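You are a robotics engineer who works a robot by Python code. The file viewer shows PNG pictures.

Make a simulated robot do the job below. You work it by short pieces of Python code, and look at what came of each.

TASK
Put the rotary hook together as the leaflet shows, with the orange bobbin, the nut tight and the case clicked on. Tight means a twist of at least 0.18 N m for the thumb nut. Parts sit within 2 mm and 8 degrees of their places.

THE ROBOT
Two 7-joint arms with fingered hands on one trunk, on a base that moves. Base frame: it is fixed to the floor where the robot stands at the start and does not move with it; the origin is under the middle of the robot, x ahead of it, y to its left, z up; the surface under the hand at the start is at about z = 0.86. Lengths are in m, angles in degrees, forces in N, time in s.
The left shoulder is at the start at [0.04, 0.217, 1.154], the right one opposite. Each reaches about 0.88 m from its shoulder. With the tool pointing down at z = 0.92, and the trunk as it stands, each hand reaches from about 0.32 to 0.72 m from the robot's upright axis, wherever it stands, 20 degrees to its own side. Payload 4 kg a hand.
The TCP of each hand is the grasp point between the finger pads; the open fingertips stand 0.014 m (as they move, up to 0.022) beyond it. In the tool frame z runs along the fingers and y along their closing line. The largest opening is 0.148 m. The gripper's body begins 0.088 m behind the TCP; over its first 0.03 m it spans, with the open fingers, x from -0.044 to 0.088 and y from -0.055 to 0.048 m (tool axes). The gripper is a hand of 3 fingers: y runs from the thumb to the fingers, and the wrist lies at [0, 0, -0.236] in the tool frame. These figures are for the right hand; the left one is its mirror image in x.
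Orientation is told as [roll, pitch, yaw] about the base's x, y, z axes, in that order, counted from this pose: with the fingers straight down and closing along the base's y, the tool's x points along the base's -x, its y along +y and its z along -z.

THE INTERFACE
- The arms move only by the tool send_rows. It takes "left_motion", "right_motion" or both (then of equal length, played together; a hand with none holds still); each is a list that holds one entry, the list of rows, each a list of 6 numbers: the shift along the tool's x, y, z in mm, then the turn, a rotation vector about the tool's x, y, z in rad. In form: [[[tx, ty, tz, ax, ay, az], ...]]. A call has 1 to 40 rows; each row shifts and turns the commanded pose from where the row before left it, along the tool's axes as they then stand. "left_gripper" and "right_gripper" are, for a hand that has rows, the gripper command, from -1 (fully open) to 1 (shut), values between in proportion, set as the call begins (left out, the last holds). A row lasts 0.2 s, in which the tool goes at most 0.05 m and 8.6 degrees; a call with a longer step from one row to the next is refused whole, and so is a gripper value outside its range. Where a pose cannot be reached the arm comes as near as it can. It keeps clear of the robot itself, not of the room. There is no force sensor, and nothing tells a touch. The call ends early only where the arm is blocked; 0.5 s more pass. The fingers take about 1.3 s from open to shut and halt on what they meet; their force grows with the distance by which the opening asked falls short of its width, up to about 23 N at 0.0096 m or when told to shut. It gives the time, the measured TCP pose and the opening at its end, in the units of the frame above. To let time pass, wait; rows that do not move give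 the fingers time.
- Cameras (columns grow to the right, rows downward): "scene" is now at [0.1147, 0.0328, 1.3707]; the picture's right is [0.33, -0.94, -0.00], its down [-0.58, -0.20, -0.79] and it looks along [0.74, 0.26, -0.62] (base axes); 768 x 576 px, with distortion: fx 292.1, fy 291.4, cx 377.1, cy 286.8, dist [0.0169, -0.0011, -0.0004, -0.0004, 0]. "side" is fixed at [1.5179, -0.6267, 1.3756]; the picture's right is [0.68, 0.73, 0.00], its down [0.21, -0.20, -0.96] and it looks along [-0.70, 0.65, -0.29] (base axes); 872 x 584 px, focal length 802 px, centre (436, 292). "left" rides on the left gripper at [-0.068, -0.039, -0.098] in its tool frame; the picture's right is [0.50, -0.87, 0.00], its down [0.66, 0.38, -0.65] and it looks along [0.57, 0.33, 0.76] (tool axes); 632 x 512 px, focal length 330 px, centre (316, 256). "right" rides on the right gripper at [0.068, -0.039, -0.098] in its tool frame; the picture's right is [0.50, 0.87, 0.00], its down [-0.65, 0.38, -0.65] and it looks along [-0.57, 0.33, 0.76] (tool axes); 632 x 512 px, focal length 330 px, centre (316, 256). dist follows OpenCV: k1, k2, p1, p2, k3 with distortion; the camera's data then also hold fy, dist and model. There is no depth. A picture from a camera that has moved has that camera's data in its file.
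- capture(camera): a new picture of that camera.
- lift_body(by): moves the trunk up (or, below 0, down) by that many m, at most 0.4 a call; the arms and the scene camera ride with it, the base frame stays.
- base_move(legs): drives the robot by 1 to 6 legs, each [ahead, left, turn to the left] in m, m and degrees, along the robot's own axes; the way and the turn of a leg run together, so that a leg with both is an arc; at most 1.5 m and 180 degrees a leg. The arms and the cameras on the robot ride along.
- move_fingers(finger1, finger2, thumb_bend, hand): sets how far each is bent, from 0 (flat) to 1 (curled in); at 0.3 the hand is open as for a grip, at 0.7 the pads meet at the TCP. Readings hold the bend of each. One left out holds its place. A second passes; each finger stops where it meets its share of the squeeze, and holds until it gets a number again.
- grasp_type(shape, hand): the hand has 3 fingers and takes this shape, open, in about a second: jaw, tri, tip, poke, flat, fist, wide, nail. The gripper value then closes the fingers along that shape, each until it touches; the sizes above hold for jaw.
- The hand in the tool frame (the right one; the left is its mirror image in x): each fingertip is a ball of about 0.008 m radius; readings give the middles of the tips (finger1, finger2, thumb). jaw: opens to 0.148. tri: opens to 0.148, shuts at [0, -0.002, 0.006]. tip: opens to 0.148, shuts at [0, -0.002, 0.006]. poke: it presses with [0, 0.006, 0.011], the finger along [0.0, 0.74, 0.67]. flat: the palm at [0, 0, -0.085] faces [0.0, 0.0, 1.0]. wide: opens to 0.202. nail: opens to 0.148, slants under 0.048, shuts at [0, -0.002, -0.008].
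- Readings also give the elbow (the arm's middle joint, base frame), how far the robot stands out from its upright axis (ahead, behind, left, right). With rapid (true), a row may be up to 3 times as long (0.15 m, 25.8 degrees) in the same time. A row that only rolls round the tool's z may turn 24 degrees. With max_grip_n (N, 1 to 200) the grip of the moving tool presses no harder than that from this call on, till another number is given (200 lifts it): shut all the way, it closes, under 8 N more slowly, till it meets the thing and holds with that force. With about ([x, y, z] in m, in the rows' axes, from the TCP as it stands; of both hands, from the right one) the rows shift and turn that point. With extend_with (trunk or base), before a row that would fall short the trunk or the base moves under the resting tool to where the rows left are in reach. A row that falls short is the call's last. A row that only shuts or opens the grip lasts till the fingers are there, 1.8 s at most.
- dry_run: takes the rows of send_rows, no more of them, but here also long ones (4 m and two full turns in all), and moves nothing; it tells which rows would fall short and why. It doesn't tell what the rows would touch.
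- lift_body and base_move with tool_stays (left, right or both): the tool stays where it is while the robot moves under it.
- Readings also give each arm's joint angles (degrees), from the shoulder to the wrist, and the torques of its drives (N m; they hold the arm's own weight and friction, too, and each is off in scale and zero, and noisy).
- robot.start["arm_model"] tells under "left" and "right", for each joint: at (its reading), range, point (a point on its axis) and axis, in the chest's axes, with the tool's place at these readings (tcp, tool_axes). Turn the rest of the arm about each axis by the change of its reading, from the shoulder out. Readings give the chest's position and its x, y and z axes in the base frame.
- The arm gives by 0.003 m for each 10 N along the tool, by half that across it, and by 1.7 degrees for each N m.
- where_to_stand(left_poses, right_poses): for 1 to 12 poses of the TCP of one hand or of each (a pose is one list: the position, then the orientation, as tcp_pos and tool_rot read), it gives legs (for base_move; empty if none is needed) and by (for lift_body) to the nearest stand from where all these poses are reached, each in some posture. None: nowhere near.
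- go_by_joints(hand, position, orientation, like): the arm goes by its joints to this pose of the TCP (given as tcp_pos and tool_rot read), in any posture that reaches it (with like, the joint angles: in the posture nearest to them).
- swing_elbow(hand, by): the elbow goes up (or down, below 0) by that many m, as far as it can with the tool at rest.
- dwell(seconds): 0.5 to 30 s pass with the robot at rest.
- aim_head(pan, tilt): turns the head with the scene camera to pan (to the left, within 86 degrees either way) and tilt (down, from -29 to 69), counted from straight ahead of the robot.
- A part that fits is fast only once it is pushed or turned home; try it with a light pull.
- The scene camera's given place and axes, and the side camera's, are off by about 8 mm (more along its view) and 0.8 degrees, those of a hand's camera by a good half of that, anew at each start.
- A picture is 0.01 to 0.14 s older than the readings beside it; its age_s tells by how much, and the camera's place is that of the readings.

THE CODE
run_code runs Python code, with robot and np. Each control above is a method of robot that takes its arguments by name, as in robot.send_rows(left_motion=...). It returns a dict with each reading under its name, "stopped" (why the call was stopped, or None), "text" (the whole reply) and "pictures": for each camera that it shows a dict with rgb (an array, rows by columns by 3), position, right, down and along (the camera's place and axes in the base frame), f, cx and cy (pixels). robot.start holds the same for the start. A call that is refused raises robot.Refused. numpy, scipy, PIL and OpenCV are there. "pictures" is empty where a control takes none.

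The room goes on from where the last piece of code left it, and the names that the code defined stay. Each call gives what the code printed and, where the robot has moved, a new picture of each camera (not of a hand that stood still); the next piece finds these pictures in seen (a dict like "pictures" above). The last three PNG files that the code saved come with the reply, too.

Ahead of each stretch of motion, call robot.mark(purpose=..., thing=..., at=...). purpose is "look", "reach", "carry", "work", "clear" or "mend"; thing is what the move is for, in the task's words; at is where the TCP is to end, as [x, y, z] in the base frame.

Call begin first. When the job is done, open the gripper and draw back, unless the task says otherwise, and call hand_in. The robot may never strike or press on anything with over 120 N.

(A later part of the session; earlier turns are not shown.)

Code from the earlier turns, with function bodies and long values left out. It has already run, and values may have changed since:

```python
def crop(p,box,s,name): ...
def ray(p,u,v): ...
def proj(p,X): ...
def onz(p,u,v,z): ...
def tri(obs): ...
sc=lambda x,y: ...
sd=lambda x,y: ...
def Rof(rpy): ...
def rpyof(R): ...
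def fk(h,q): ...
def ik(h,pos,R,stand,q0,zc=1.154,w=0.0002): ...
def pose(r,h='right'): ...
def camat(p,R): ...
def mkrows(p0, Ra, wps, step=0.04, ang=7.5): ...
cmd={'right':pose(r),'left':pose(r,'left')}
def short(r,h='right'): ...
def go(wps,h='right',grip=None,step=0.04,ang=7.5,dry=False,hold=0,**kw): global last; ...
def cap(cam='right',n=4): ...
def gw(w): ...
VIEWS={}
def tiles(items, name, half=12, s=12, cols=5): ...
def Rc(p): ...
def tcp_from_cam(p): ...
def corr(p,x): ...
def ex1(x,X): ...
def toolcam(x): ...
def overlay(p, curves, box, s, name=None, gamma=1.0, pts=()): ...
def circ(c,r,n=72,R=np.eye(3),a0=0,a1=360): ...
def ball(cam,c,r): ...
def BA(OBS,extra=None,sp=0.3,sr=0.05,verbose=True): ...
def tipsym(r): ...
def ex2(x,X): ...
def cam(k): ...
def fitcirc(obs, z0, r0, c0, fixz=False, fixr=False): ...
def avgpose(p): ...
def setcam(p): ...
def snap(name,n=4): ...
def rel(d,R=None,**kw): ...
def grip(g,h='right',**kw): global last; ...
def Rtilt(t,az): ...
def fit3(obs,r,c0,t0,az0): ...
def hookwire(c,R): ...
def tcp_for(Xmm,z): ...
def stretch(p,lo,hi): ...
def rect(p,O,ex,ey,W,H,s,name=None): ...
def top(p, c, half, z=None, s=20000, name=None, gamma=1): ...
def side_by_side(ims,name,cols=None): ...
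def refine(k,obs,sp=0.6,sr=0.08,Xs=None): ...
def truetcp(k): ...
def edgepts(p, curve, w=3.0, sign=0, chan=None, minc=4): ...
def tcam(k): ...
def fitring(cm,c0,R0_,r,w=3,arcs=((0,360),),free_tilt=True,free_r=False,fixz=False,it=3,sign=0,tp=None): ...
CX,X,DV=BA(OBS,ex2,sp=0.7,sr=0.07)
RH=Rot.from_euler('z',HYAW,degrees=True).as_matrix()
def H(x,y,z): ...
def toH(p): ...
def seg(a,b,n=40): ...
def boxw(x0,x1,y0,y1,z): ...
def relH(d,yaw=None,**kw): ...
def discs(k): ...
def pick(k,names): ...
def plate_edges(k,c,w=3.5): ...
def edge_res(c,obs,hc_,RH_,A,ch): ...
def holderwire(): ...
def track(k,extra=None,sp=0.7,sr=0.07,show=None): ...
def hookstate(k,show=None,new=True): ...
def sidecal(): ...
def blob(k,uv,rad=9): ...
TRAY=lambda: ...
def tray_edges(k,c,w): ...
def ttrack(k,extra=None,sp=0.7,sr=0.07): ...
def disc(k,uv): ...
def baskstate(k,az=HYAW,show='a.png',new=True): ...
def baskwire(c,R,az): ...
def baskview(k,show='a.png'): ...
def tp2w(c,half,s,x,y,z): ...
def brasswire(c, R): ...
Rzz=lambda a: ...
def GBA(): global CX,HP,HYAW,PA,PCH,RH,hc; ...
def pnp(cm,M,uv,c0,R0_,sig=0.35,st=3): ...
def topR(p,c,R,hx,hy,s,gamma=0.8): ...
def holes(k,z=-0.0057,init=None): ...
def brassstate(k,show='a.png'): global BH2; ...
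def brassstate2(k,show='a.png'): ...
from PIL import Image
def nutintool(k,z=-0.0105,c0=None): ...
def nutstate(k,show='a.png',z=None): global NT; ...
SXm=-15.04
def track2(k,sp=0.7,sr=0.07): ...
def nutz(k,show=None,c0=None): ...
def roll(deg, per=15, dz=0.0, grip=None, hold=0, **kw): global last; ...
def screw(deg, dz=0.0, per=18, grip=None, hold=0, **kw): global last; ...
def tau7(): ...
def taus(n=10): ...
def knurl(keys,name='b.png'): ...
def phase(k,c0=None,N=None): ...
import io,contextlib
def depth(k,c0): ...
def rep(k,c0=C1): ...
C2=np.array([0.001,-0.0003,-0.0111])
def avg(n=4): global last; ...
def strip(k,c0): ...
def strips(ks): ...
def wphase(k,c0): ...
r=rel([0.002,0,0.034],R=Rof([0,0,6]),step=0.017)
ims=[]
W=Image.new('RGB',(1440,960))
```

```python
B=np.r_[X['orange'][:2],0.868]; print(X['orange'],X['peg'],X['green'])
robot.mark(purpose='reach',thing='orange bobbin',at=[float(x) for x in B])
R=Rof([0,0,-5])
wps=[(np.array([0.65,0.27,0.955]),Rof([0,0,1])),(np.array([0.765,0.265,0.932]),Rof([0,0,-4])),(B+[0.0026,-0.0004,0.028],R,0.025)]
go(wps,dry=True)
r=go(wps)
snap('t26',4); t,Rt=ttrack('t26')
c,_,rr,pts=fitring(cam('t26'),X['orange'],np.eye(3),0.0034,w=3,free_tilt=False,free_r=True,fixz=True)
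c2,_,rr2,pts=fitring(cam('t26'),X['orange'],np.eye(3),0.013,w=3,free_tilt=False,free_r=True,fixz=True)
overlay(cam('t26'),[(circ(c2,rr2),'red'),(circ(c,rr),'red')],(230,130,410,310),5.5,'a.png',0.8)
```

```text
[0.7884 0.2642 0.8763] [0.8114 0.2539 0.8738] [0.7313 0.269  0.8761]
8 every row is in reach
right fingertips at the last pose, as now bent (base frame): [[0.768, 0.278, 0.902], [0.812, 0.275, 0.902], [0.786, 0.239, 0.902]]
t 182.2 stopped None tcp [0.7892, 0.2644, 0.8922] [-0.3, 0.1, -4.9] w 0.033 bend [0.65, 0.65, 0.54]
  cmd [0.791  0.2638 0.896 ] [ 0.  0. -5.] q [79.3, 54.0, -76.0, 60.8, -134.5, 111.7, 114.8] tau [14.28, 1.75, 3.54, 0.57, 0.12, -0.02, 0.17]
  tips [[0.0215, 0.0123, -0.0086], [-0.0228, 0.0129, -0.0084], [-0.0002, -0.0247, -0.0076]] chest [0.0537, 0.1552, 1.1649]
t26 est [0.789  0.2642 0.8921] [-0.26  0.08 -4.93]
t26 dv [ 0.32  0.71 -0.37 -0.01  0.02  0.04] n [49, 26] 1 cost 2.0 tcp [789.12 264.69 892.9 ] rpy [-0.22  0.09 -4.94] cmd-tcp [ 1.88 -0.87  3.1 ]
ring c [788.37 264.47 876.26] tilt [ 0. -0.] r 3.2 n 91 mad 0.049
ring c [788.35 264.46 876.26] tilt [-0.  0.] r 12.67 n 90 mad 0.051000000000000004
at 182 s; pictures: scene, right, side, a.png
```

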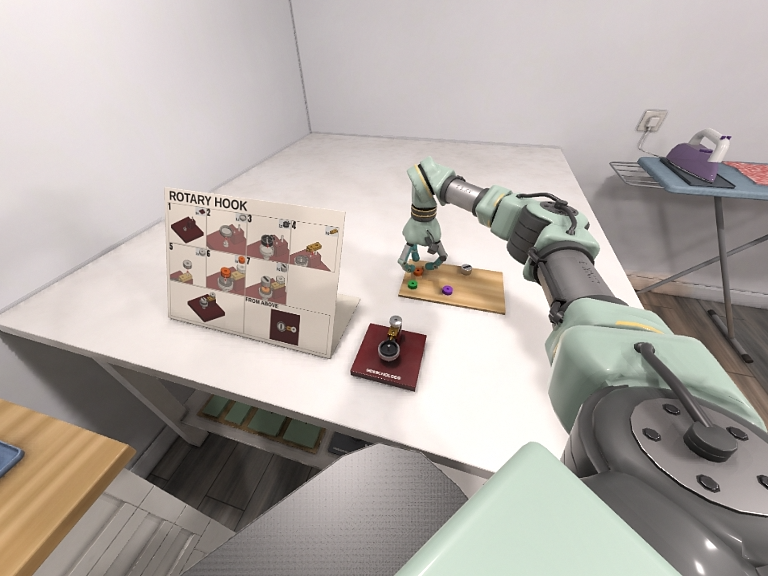

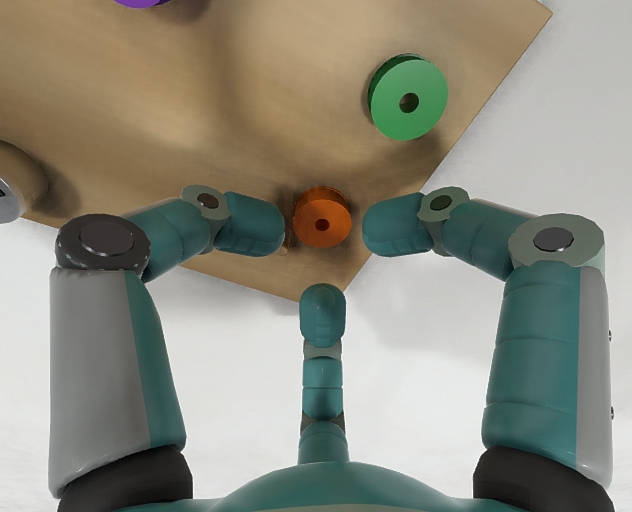

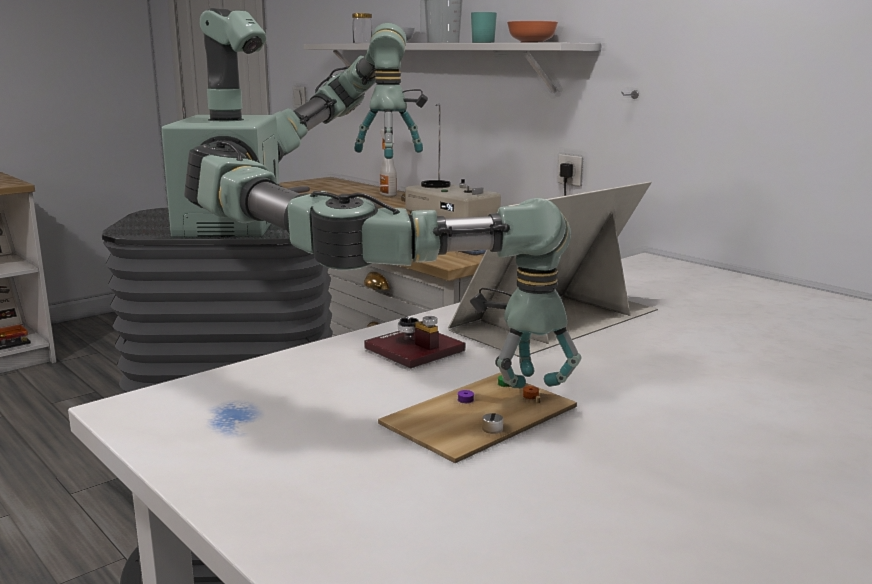

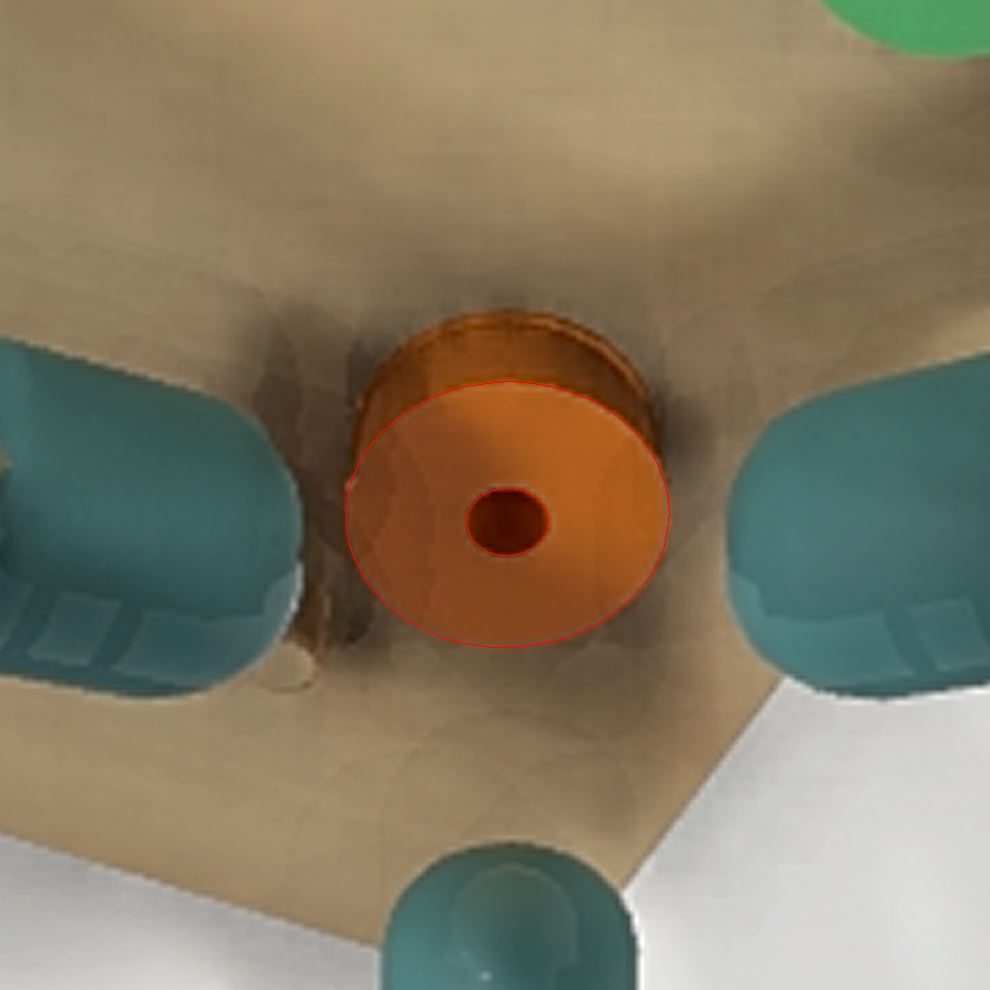

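```python
r=rel([-0.0011,-0.0003,-0.0253],step=0.009)
snap('t27',4); t,Rt=ttrack('t27')
c2,_,rr2,pts=fitring(cam('t27'),X['orange'],np.eye(3),0.01267,w=3,free_tilt=False,free_r=True,fixz=True)
print('in tool',(Rt.T@(c2-t)*1000).round(2))
overlay(cam('t27'),[(circ(c2,rr2),'red')],(230,170,410,350),5.5,'a.png',0.8)
p=cap('side',4)
Image.fromarray(np.clip(p['rgb'],0,255).astype(np.uint8)).crop((475,345,595,425)).resize((960,640),Image.BICUBIC).save('b.png')
```

```text
t 183.3 stopped None tcp [0.7884, 0.2631, 0.8694] [-0.3, 0.1, -4.9] w 0.033 bend [0.65, 0.65, 0.54]
  cmd [0.7899 0.2635 0.8707] [ 0.  0. -5.] q [76.1, 53.7, -74.9, 60.6, -133.8, 108.5, 116.3] tau [14.25, 2.06, 3.89, 0.64, 0.2, -0.18, 0.18]
  tips [[0.0215, 0.0123, -0.0086], [-0.0228, 0.0129, -0.0084], [-0.0002, -0.0247, -0.0076]] chest [0.0527, 0.1547, 1.1643]
t27 est [0.7881 0.2637 0.8692] [-0.26  0.13 -4.9 ]
t27 dv [ 0.34 -0.94  0.07  0.03  0.03  0.05] n [50, 27] 1 cost 2.3 tcp [787.27 263.78 868.48] rpy [-0.22  0.18 -4.92] cmd-tcp [ 2.63 -0.26  2.22]
ring c [788.38 264.46 876.26] tilt [ 0. -0.] r 12.68 n 91 mad 0.052000000000000005
in tool [-1.03  0.75 -7.78]
at 183 s; pictures: scene, right, side, a.png, b.png
```

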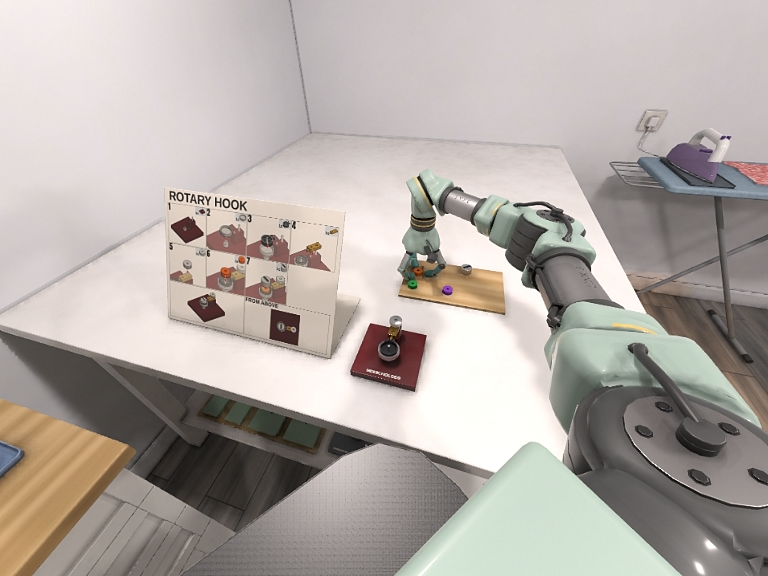

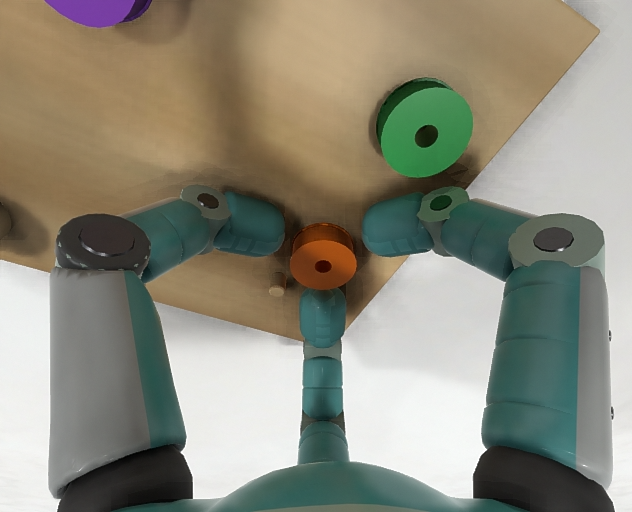

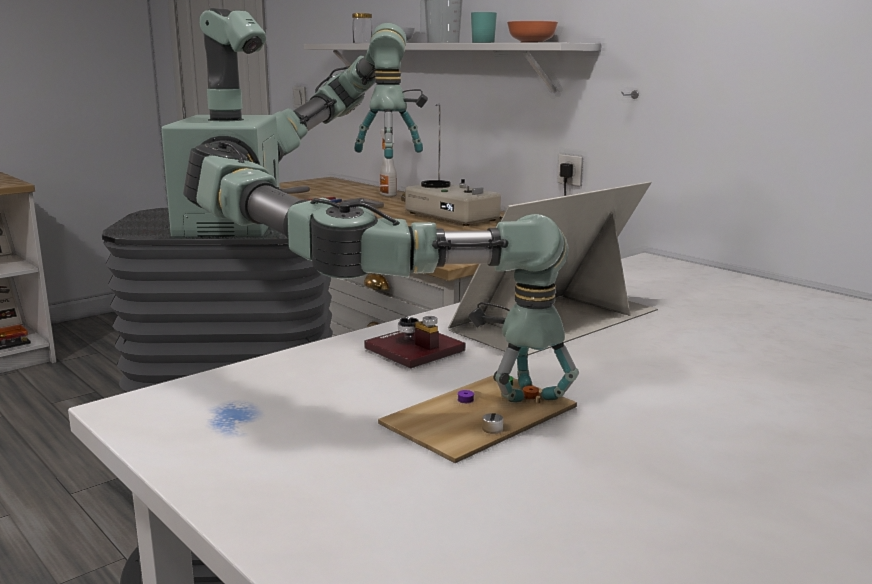

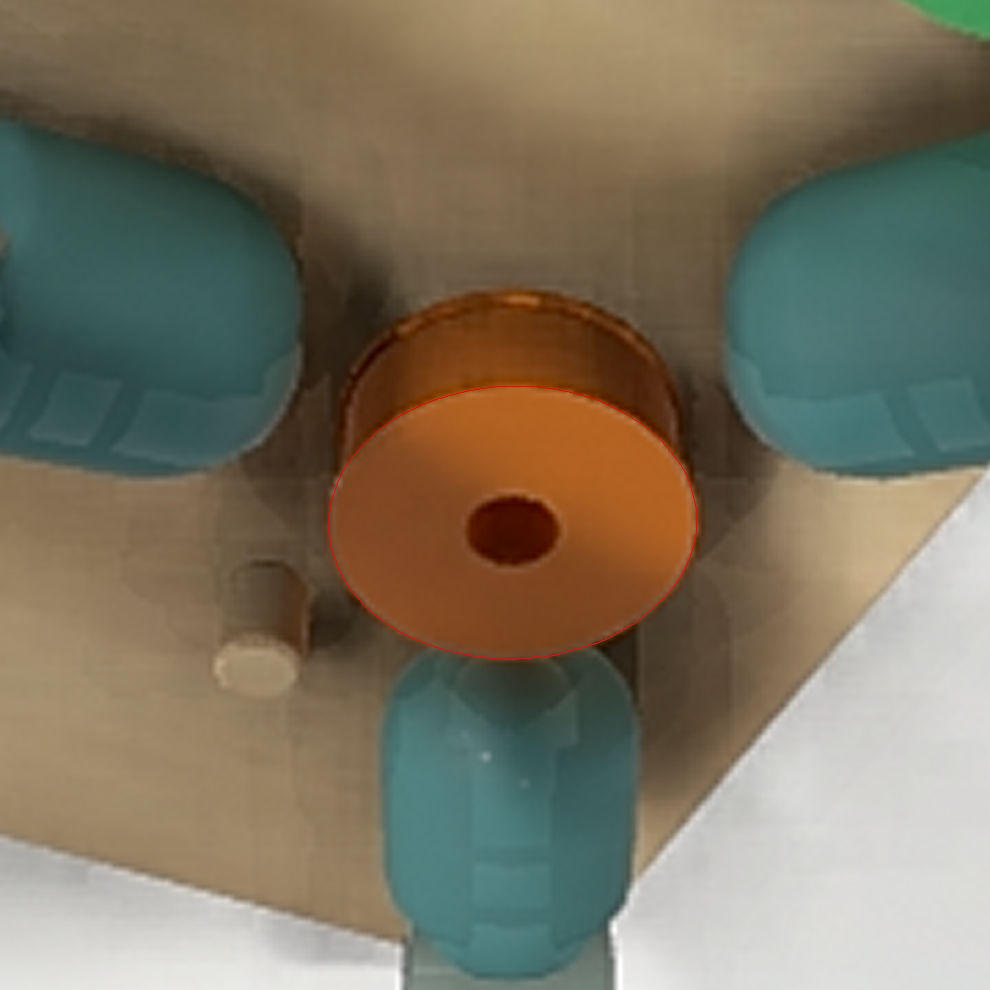

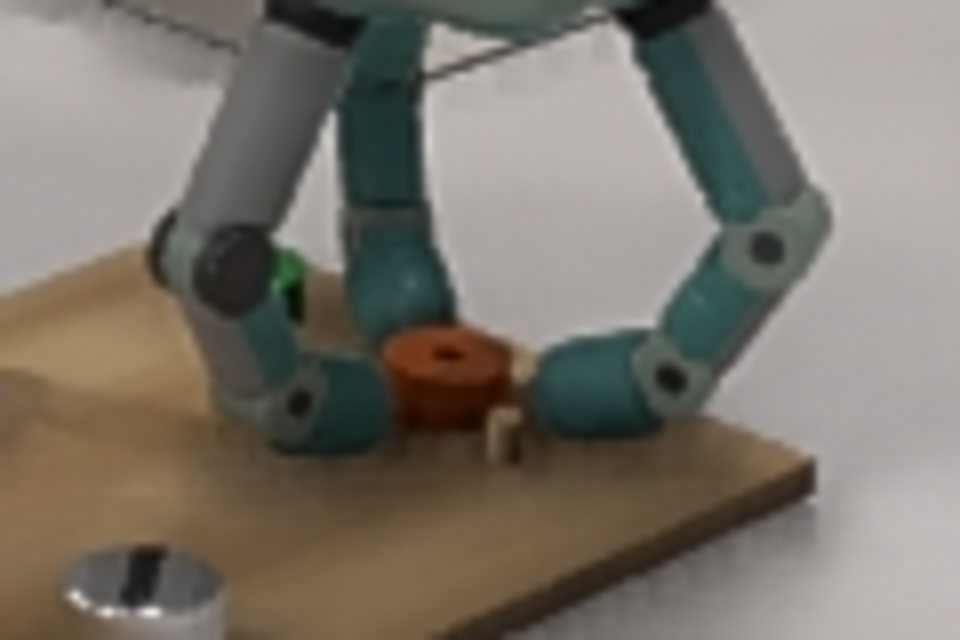

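```python
r=rel([0.0002,0.0003,-0.0012],grip=gw(0.017),max_grip_n=5,hold=5)
snap('t28',3); t,Rt=ttrack('t28')
def bob(k,z,c0=None,free=True):
    c0=np.array([-0.0006,0.0002,z]) if c0 is None else c0
    c,_,rr,_=fitring(tcam(k),c0,np.eye(3),0.0032,w=4,free_tilt=False,free_r=True,fixz=True)
    c2,R2,rr2,pts=fitring(tcam(k),c,np.eye(3),0.01267,w=2.5,arcs=((-65,5),(55,125),(175,245)),free_tilt=free,free_r=False,fixz=False)
    overlay(tcam(k),[(circ(c2,rr2,R=R2),'red'),(circ(c,rr),'red')],(230,170,410,350),5.5,'a.png',0.8,pts); return c2,R2
c2,R2=bob('t28',t[2]-0.87626)
```

```text
t 184.5 stopped None tcp [0.788, 0.2633, 0.8683] [-0.3, 0.1, -4.9] w 0.0221 bend [0.7, 0.7, 0.58]
  cmd [0.7901 0.2638 0.8695] [ 0.  0. -5.] q [76.0, 53.6, -74.8, 60.5, -133.8, 108.4, 116.3] tau [14.51, 2.63, 3.39, 0.9, 0.15, -0.09, 0.1]
  tips [[0.0161, 0.0091, -0.0092], [-0.0173, 0.0097, -0.0084], [0.0008, -0.0183, -0.0091]] chest [0.0527, 0.1547, 1.1643]
t28 est [0.7879 0.2637 0.8687] [-0.25  0.1  -4.94]
t28 dv [ 0.42 -0.71  0.63  0.03  0.05  0.12] n [54, 27] 2 cost 11.4 tcp [787.49 264.11 867.75] rpy [-0.17  0.18 -5.  ] cmd-tcp [ 2.61 -0.3   1.75]
ring c [-1.28  1.08 -8.51] tilt [-0. -0.] r 3.25 n 91 mad 0.041
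ring c [-0.6   0.68 -9.32] tilt [-0.37 -0.7 ] r 12.67 n 54 mad 0.03900000000000001
at 185 s; pictures: scene, right, side, a.png
```

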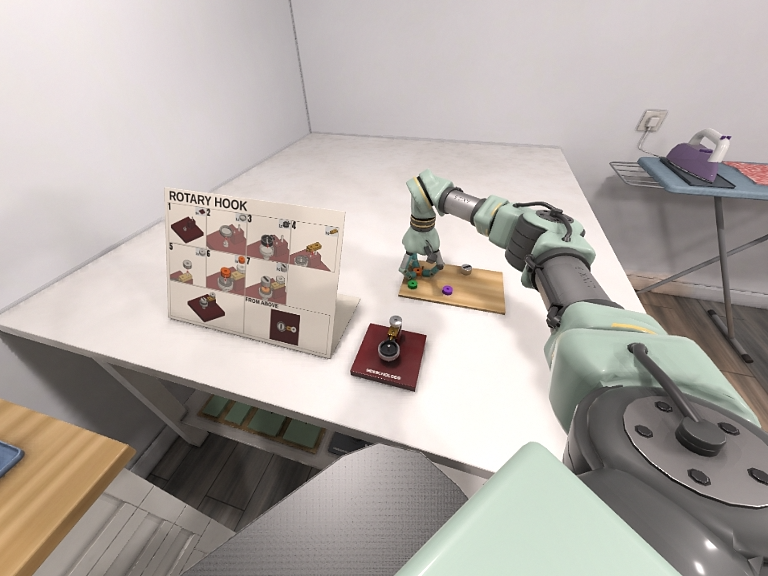

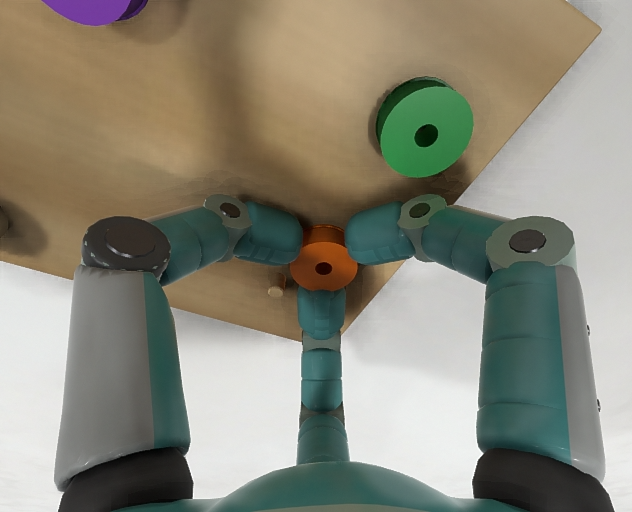

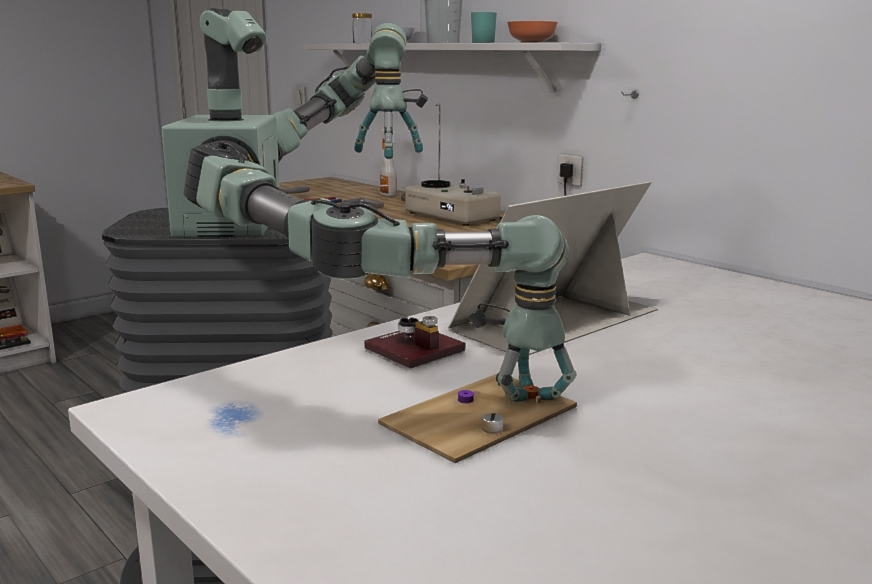

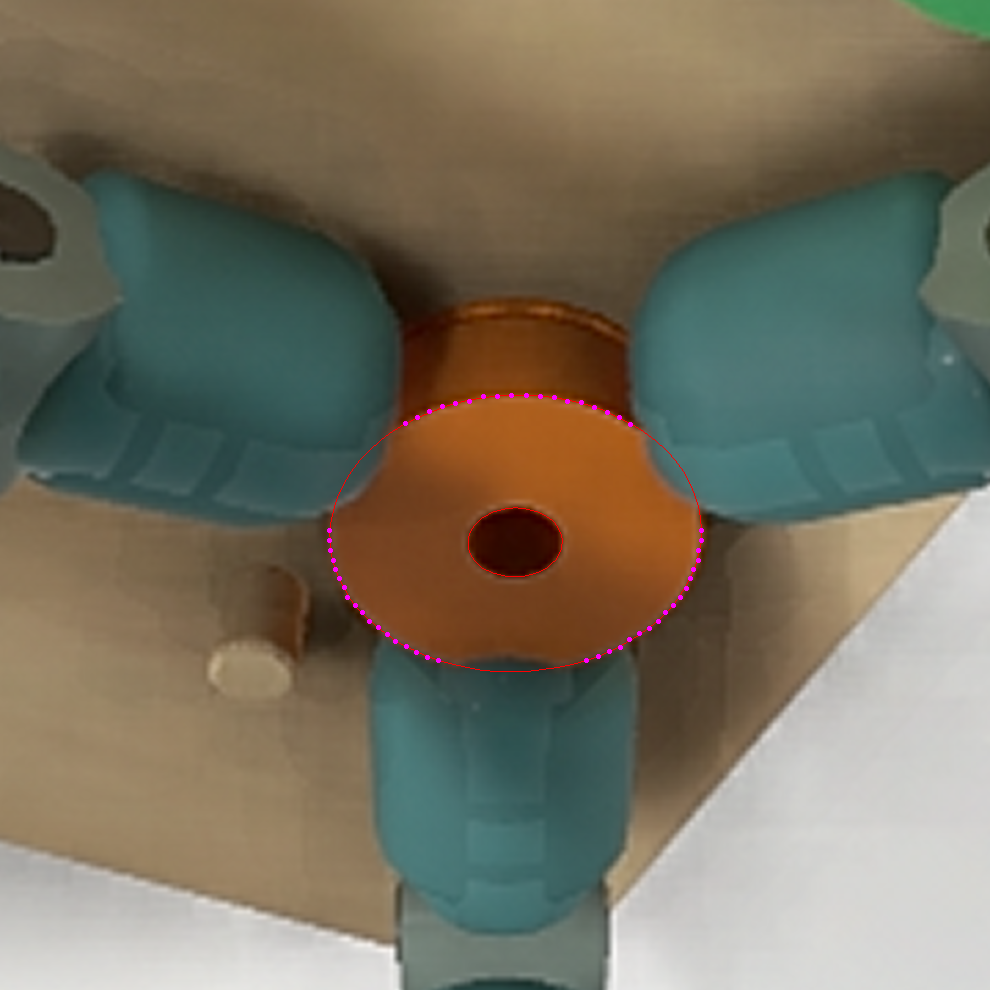

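```python
robot.mark(purpose='carry',thing='orange bobbin',at=[float(x) for x in H(SXm,0,40)])
r=rel([0,0,0.014],step=0.007)
snap('t29',3); t,Rt=ttrack('t29')
c2,R2=bob('t29',-0.009)
```

```text
t 185.5 stopped None tcp [0.7868, 0.265, 0.8824] [-0.3, 0.1, -5.0] w 0.022 bend [0.7, 0.7, 0.58]
  cmd [0.7901 0.2638 0.8835] [ 0.  0. -5.] q [77.8, 53.9, -75.5, 61.0, -134.2, 110.2, 115.7] tau [14.85, 1.94, 3.33, 0.37, 0.12, -0.02, 0.2]
  tips [[0.0161, 0.0091, -0.0092], [-0.0173, 0.0097, -0.0084], [0.0008, -0.0183, -0.0091]] chest [0.0527, 0.1548, 1.1643]
t29 est [0.7875 0.2654 0.8821] [-0.22  0.1  -4.92]
t29 dv [-0.6  -0.58  0.36  0.01  0.01  0.04] n [42, 29] 1 cost 2.0 tcp [787.57 264.78 881.42] rpy [-0.19  0.13 -4.95] cmd-tcp [ 2.53 -0.97  2.08]
ring c [-0.87  0.79 -9.  ] tilt [-0. -0.] r 3.24 n 91 mad 0.044000000000000004
ring c [-0.86  0.84 -8.96] tilt [-0.77 -0.79] r 12.67 n 54 mad 0.033
at 186 s; pictures: scene, right, side, a.png
```

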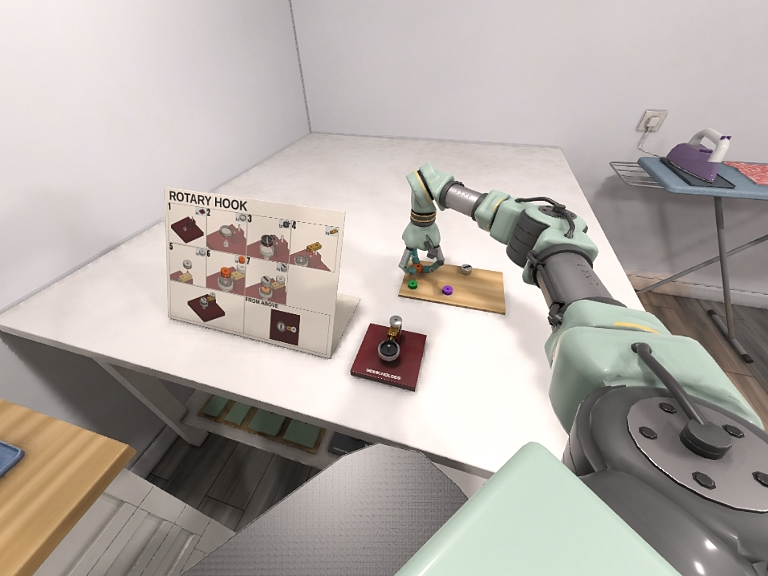

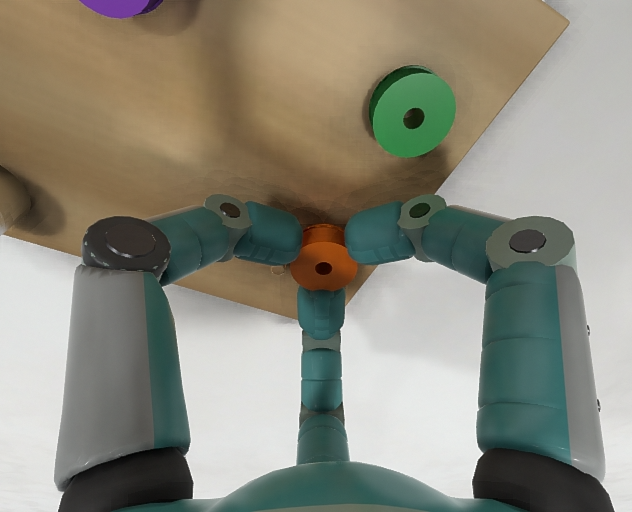

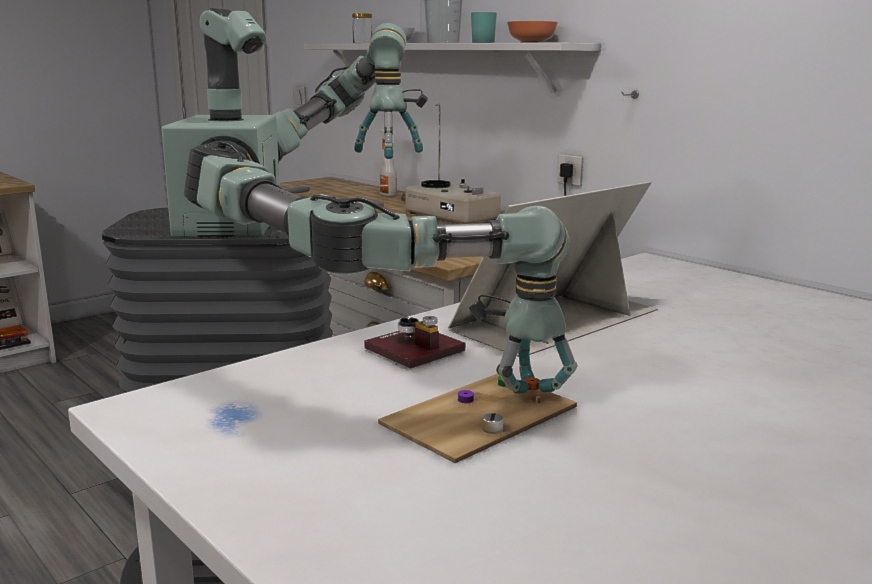

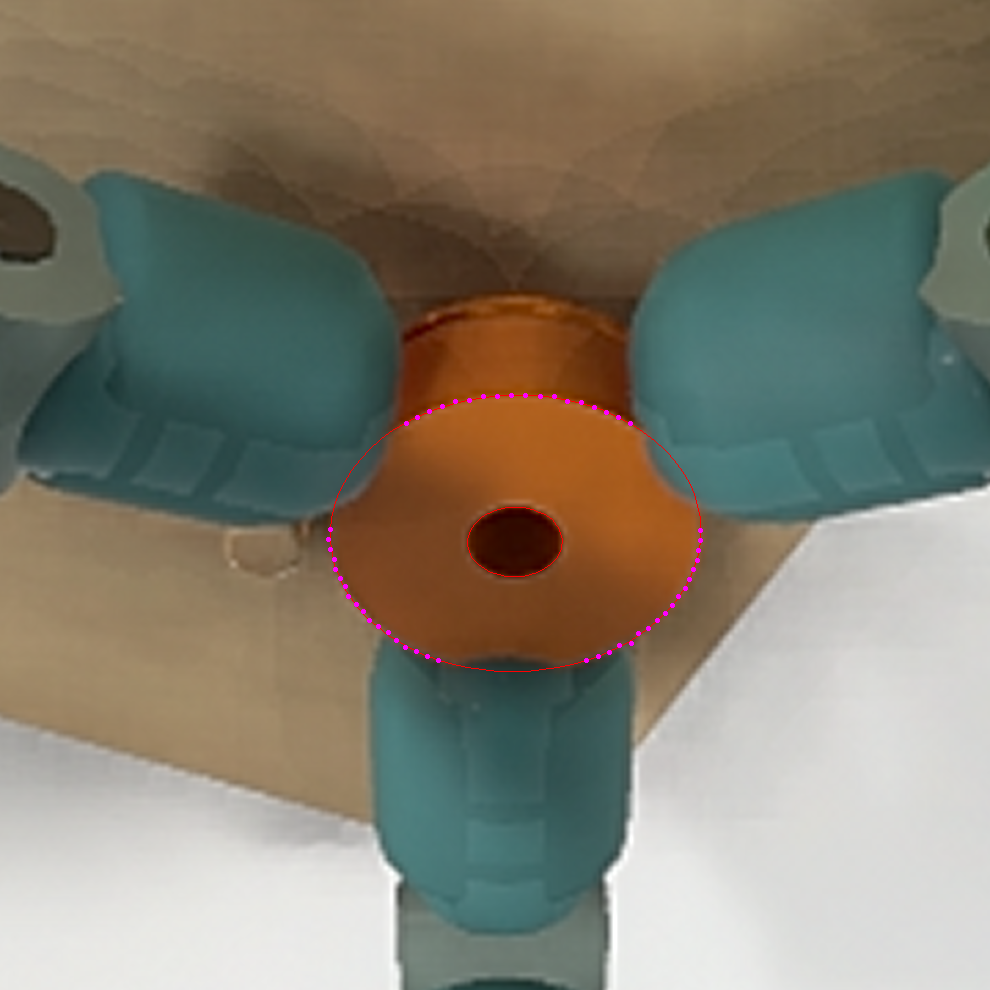

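```python
BT=np.array([-0.9,0.85,-8.85])/1000
res=[]
for k in ['h28','h35','h42','h61','h60','h41']:
    with contextlib.redirect_stdout(io.StringIO()):
        c,_,rr,pts=fitring(cam(k),H(-15.4,-0.1,40),np.eye(3),0.0029,w=3,free_tilt=False,free_r=True,fixz=True)
        c3,_,rr3,pts=fitring(cam(k),H(-15.4,-0.1,36),np.eye(3),0.0152,w=2.5,arcs=((40,320),),free_tilt=False,free_r=True,fixz=True)
    print(k,toH(c).round(2),round(rr*1000,2),toH(c3).round(2),round(rr3*1000,2))
ims=[top(cam(k),H(SXm,0,41),0.008,s=20000) for k in ['h28','h35','h42','h61','h60','h41','h53','h47']]
W=Image.new('RGB',(1280,640))
for i,im in enumerate(ims): W.paste(im,(320*(i%4),320*(i//4)))
W.save('b.png')
R=Rof([0,0,29])
tgt=H(-15.4,-0.1,49.5)-np.r_[(R@BT)[:2],0]+np.array([0.0022,-0.0002,0.0013])
wps=[(np.array([0.78,0.265,0.915]),Rof([0,0,-3]),0.02),(np.array([0.70,0.268,0.952]),Rof([0,0,7])),(np.array([0.50,0.274,0.952]),Rof([0,0,27]),0.035),(tgt,R,0.014)]
go(wps,dry=True)
```

```text
h28 [-15.41  -0.2   40.  ] 2.82 [-15.62   0.36  36.  ] 15.08
h35 [-15.36  -0.2   40.  ] 2.81 [-15.6    0.36  36.  ] 15.08
h42 [-15.97  -0.01  40.  ] 2.19 [-15.54   0.3   36.  ] 15.11
h61 [-15.48   0.15  40.  ] 2.85 [-15.65  -0.75  36.  ] 15.0
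h60 [-15.52   0.17  40.  ] 2.85 [-15.49  -0.08  36.  ] 15.6
h41 [-15.45   0.2   40.  ] 2.83 [-15.48   0.    36.  ] 15.58
13 every row is in reach
right fingertips at the last pose, as now bent (base frame): [[0.472, 0.274, 0.934], [0.501, 0.29, 0.934], [0.499, 0.258, 0.934]]
at 186 s; pictures: scene, side, b.png
```

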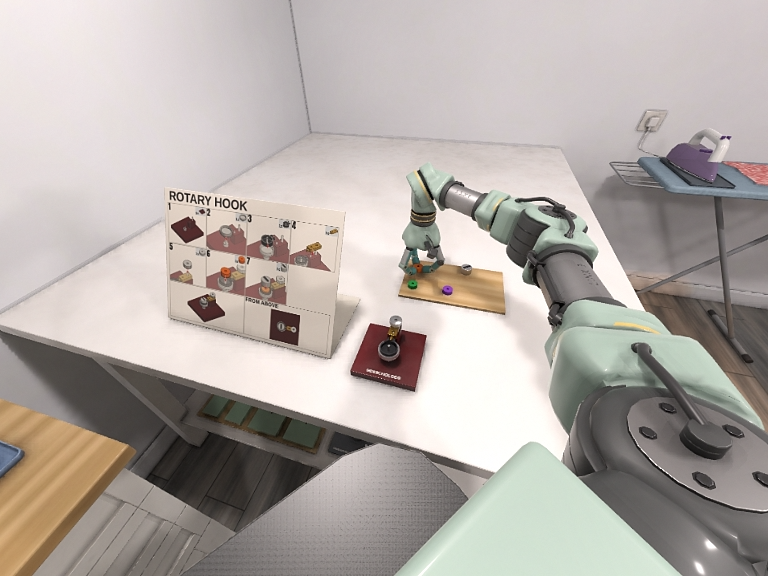

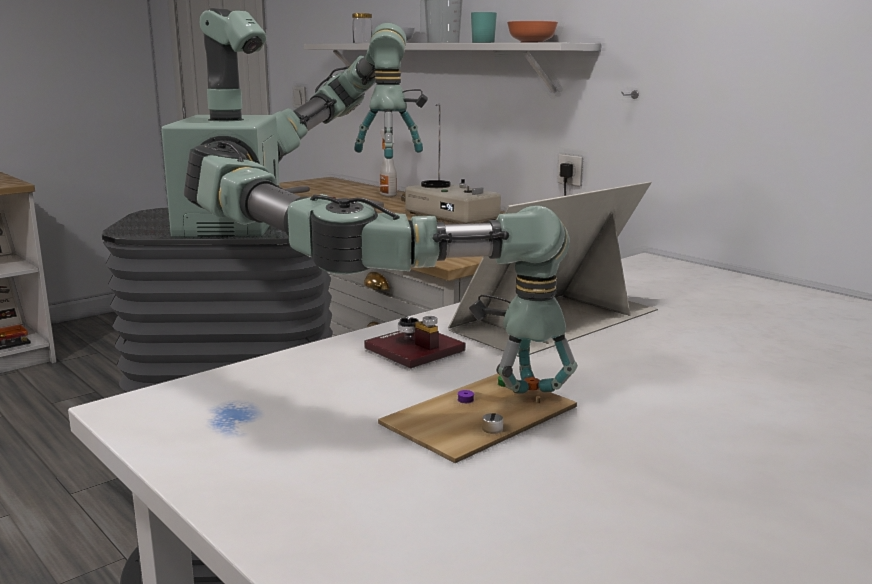

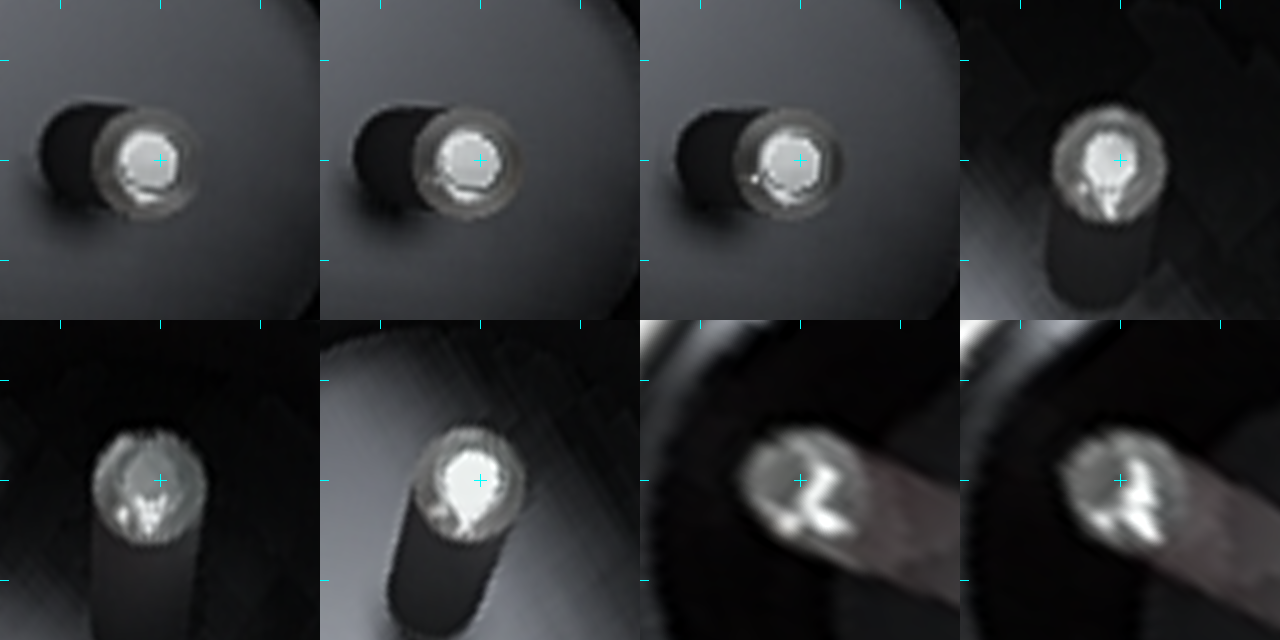

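```python
r=go(wps)
def bobstate(k):
    snap(k,3); t,R=track(k); c2,R2=bob(k,-0.0088)
    n=R2[:,2]; print('  bobbin top H',toH(t+R@c2).round(2),'bottom H',toH(t+R@(c2+0.0117*n)).round(2),'| by BT',toH(t+R@(BT+[0,0,0.0117])).round(2),'cmdH',toH(cmd['right'][0]).round(2))
    overlay(cam(k),[(circ(t+R@c2,0.01267),'red'),(circ(H(-15.5,0,36),0.0172),'lime'),(circ(H(-15.04,0,30),0.02113),'lime'),(circ(H(-15.5,0,40),0.00285),'cyan')],(220,140,420,340),5,'a.png',0.7)
bobstate('h62')
```

```text
t 189.5 stopped None tcp [0.4907, 0.2728, 0.9263] [-0.4, 0.1, 28.8] w 0.0212 bend [0.7, 0.7, 0.58]
  cmd [0.4927 0.2731 0.9267] [ 0.  0. 29.] q [76.3, 57.7, -73.1, 130.2, -134.8, 122.8, 140.2] tau [10.56, 1.72, 3.64, -0.04, 0.15, -0.12, 0.18]
  tips [[0.0158, 0.0073, -0.0078], [-0.0169, 0.0078, -0.0096], [-0.0004, -0.018, -0.0078]] chest [0.0521, 0.1539, 1.1646]
h62 est [0.4907 0.2723 0.9261] [-0.36  0.12 28.79]
h62 dv [ 0.78  0.13  1.11 -0.02  0.02  0.02] n [26, 25, 30] cost 11.0 tcpH [-15.73  -1.12  49.44] rpy [-0.33  0.11 28.79]
ring c [-0.77  0.39 -8.8 ] tilt [-0. -0.] r 3.22 n 91 mad 0.052000000000000005
ring c [-0.38  0.17 -9.24] tilt [-0.02  0.28] r 12.67 n 54 mad 0.05600000000000001
  bobbin top H [-15.49  -0.73  58.68] bottom H [-15.53  -0.83  46.98] | by BT [-15.37   0.05  46.58] cmdH [-13.55  -1.45  50.8 ]
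at 190 s; pictures: scene, right, side, a.png
```

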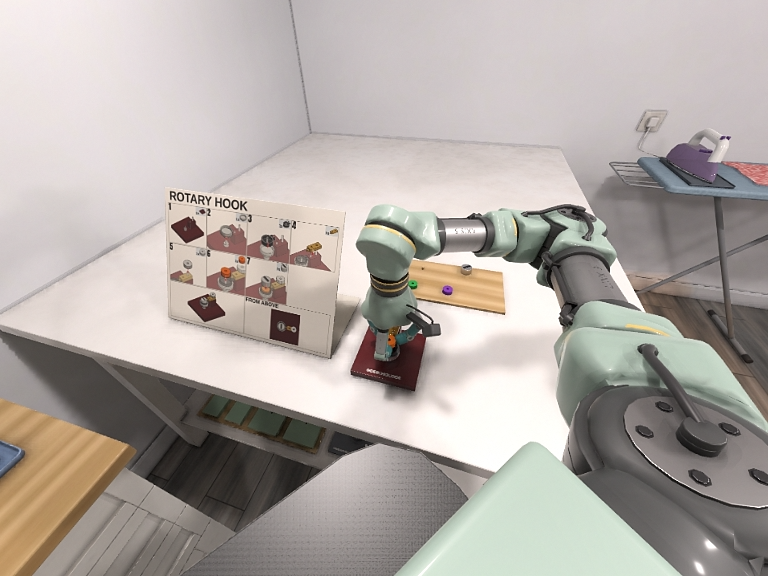

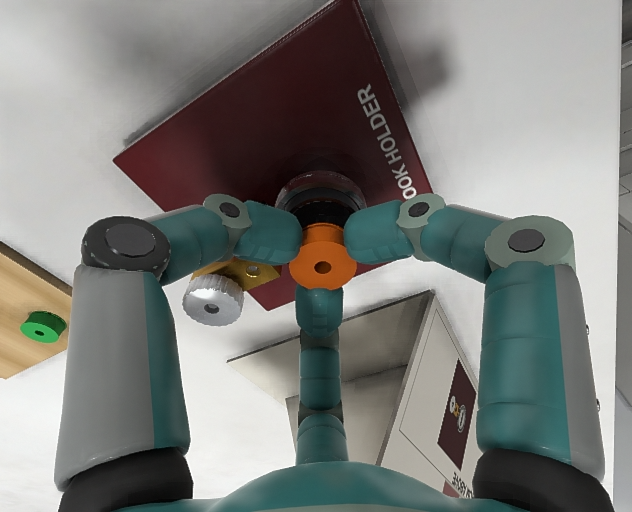

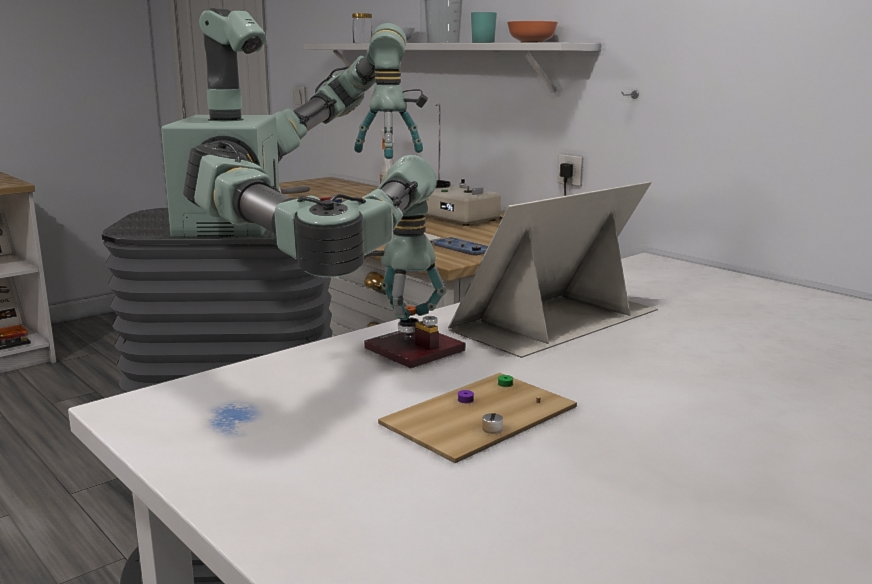

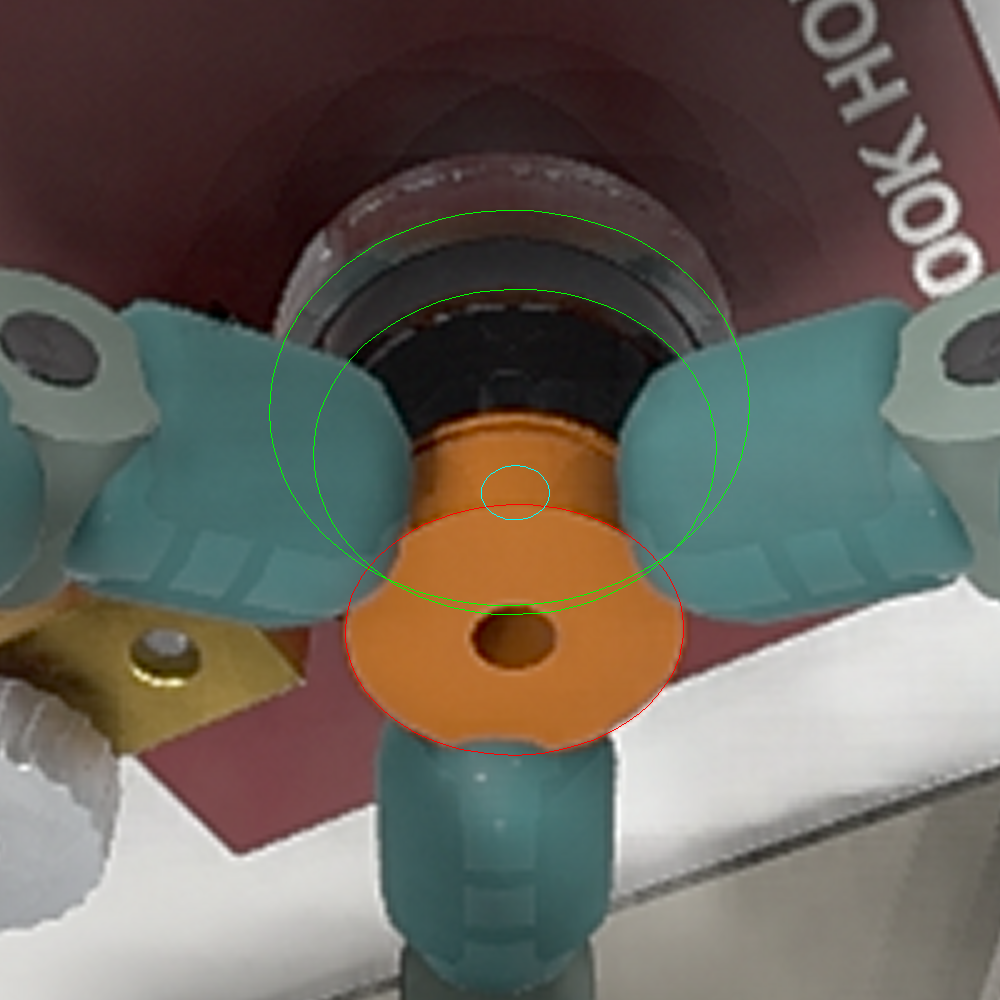

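```python
p,R=cmd['right']
r=go([(p+RH@np.array([0,0.35,-3.5])/1000,R),(p+RH@np.array([0,0.35,-9.6])/1000,R,0.002)])
bobstate('h63')
```

```text
t 190.9 stopped None tcp [0.4898, 0.2745, 0.9148] [-0.4, 0.1, 28.6] w 0.0212 bend [0.7, 0.7, 0.58]
  cmd [0.4927 0.2734 0.9171] [ 0.  0. 29.] q [74.9, 57.6, -73.5, 130.0, -135.7, 121.7, 140.6] tau [10.84, 1.72, 3.51, 0.42, 0.07, -0.2, 0.21]
  tips [[0.0158, 0.0073, -0.0078], [-0.0169, 0.0078, -0.0096], [-0.0004, -0.018, -0.0078]] chest [0.0521, 0.154, 1.1646]
h63 est [0.491  0.2742 0.9153] [-0.32  0.14 28.67]
h63 dv [ 0.27  0.05 -0.4   0.01  0.01 -0.05] n [21, 39, 28] cost 4.4 tcpH [-15.66  -0.44  39.7 ] rpy [-0.34  0.14 28.71]
ring c [-0.76  0.38 -8.8 ] tilt [-0. -0.] r 3.22 n 91 mad 0.044000000000000004
ring c [-0.25  0.07 -9.46] tilt [-0.26  0.46] r 12.67 n 54 mad 0.044000000000000004
  bobbin top H [-15.49  -0.2   49.15] bottom H [-15.58  -0.27  37.45] | by BT [-15.29   0.72  36.84] cmdH [-13.55  -1.1   41.2 ]
at 191 s; pictures: scene, right, side, a.png
```

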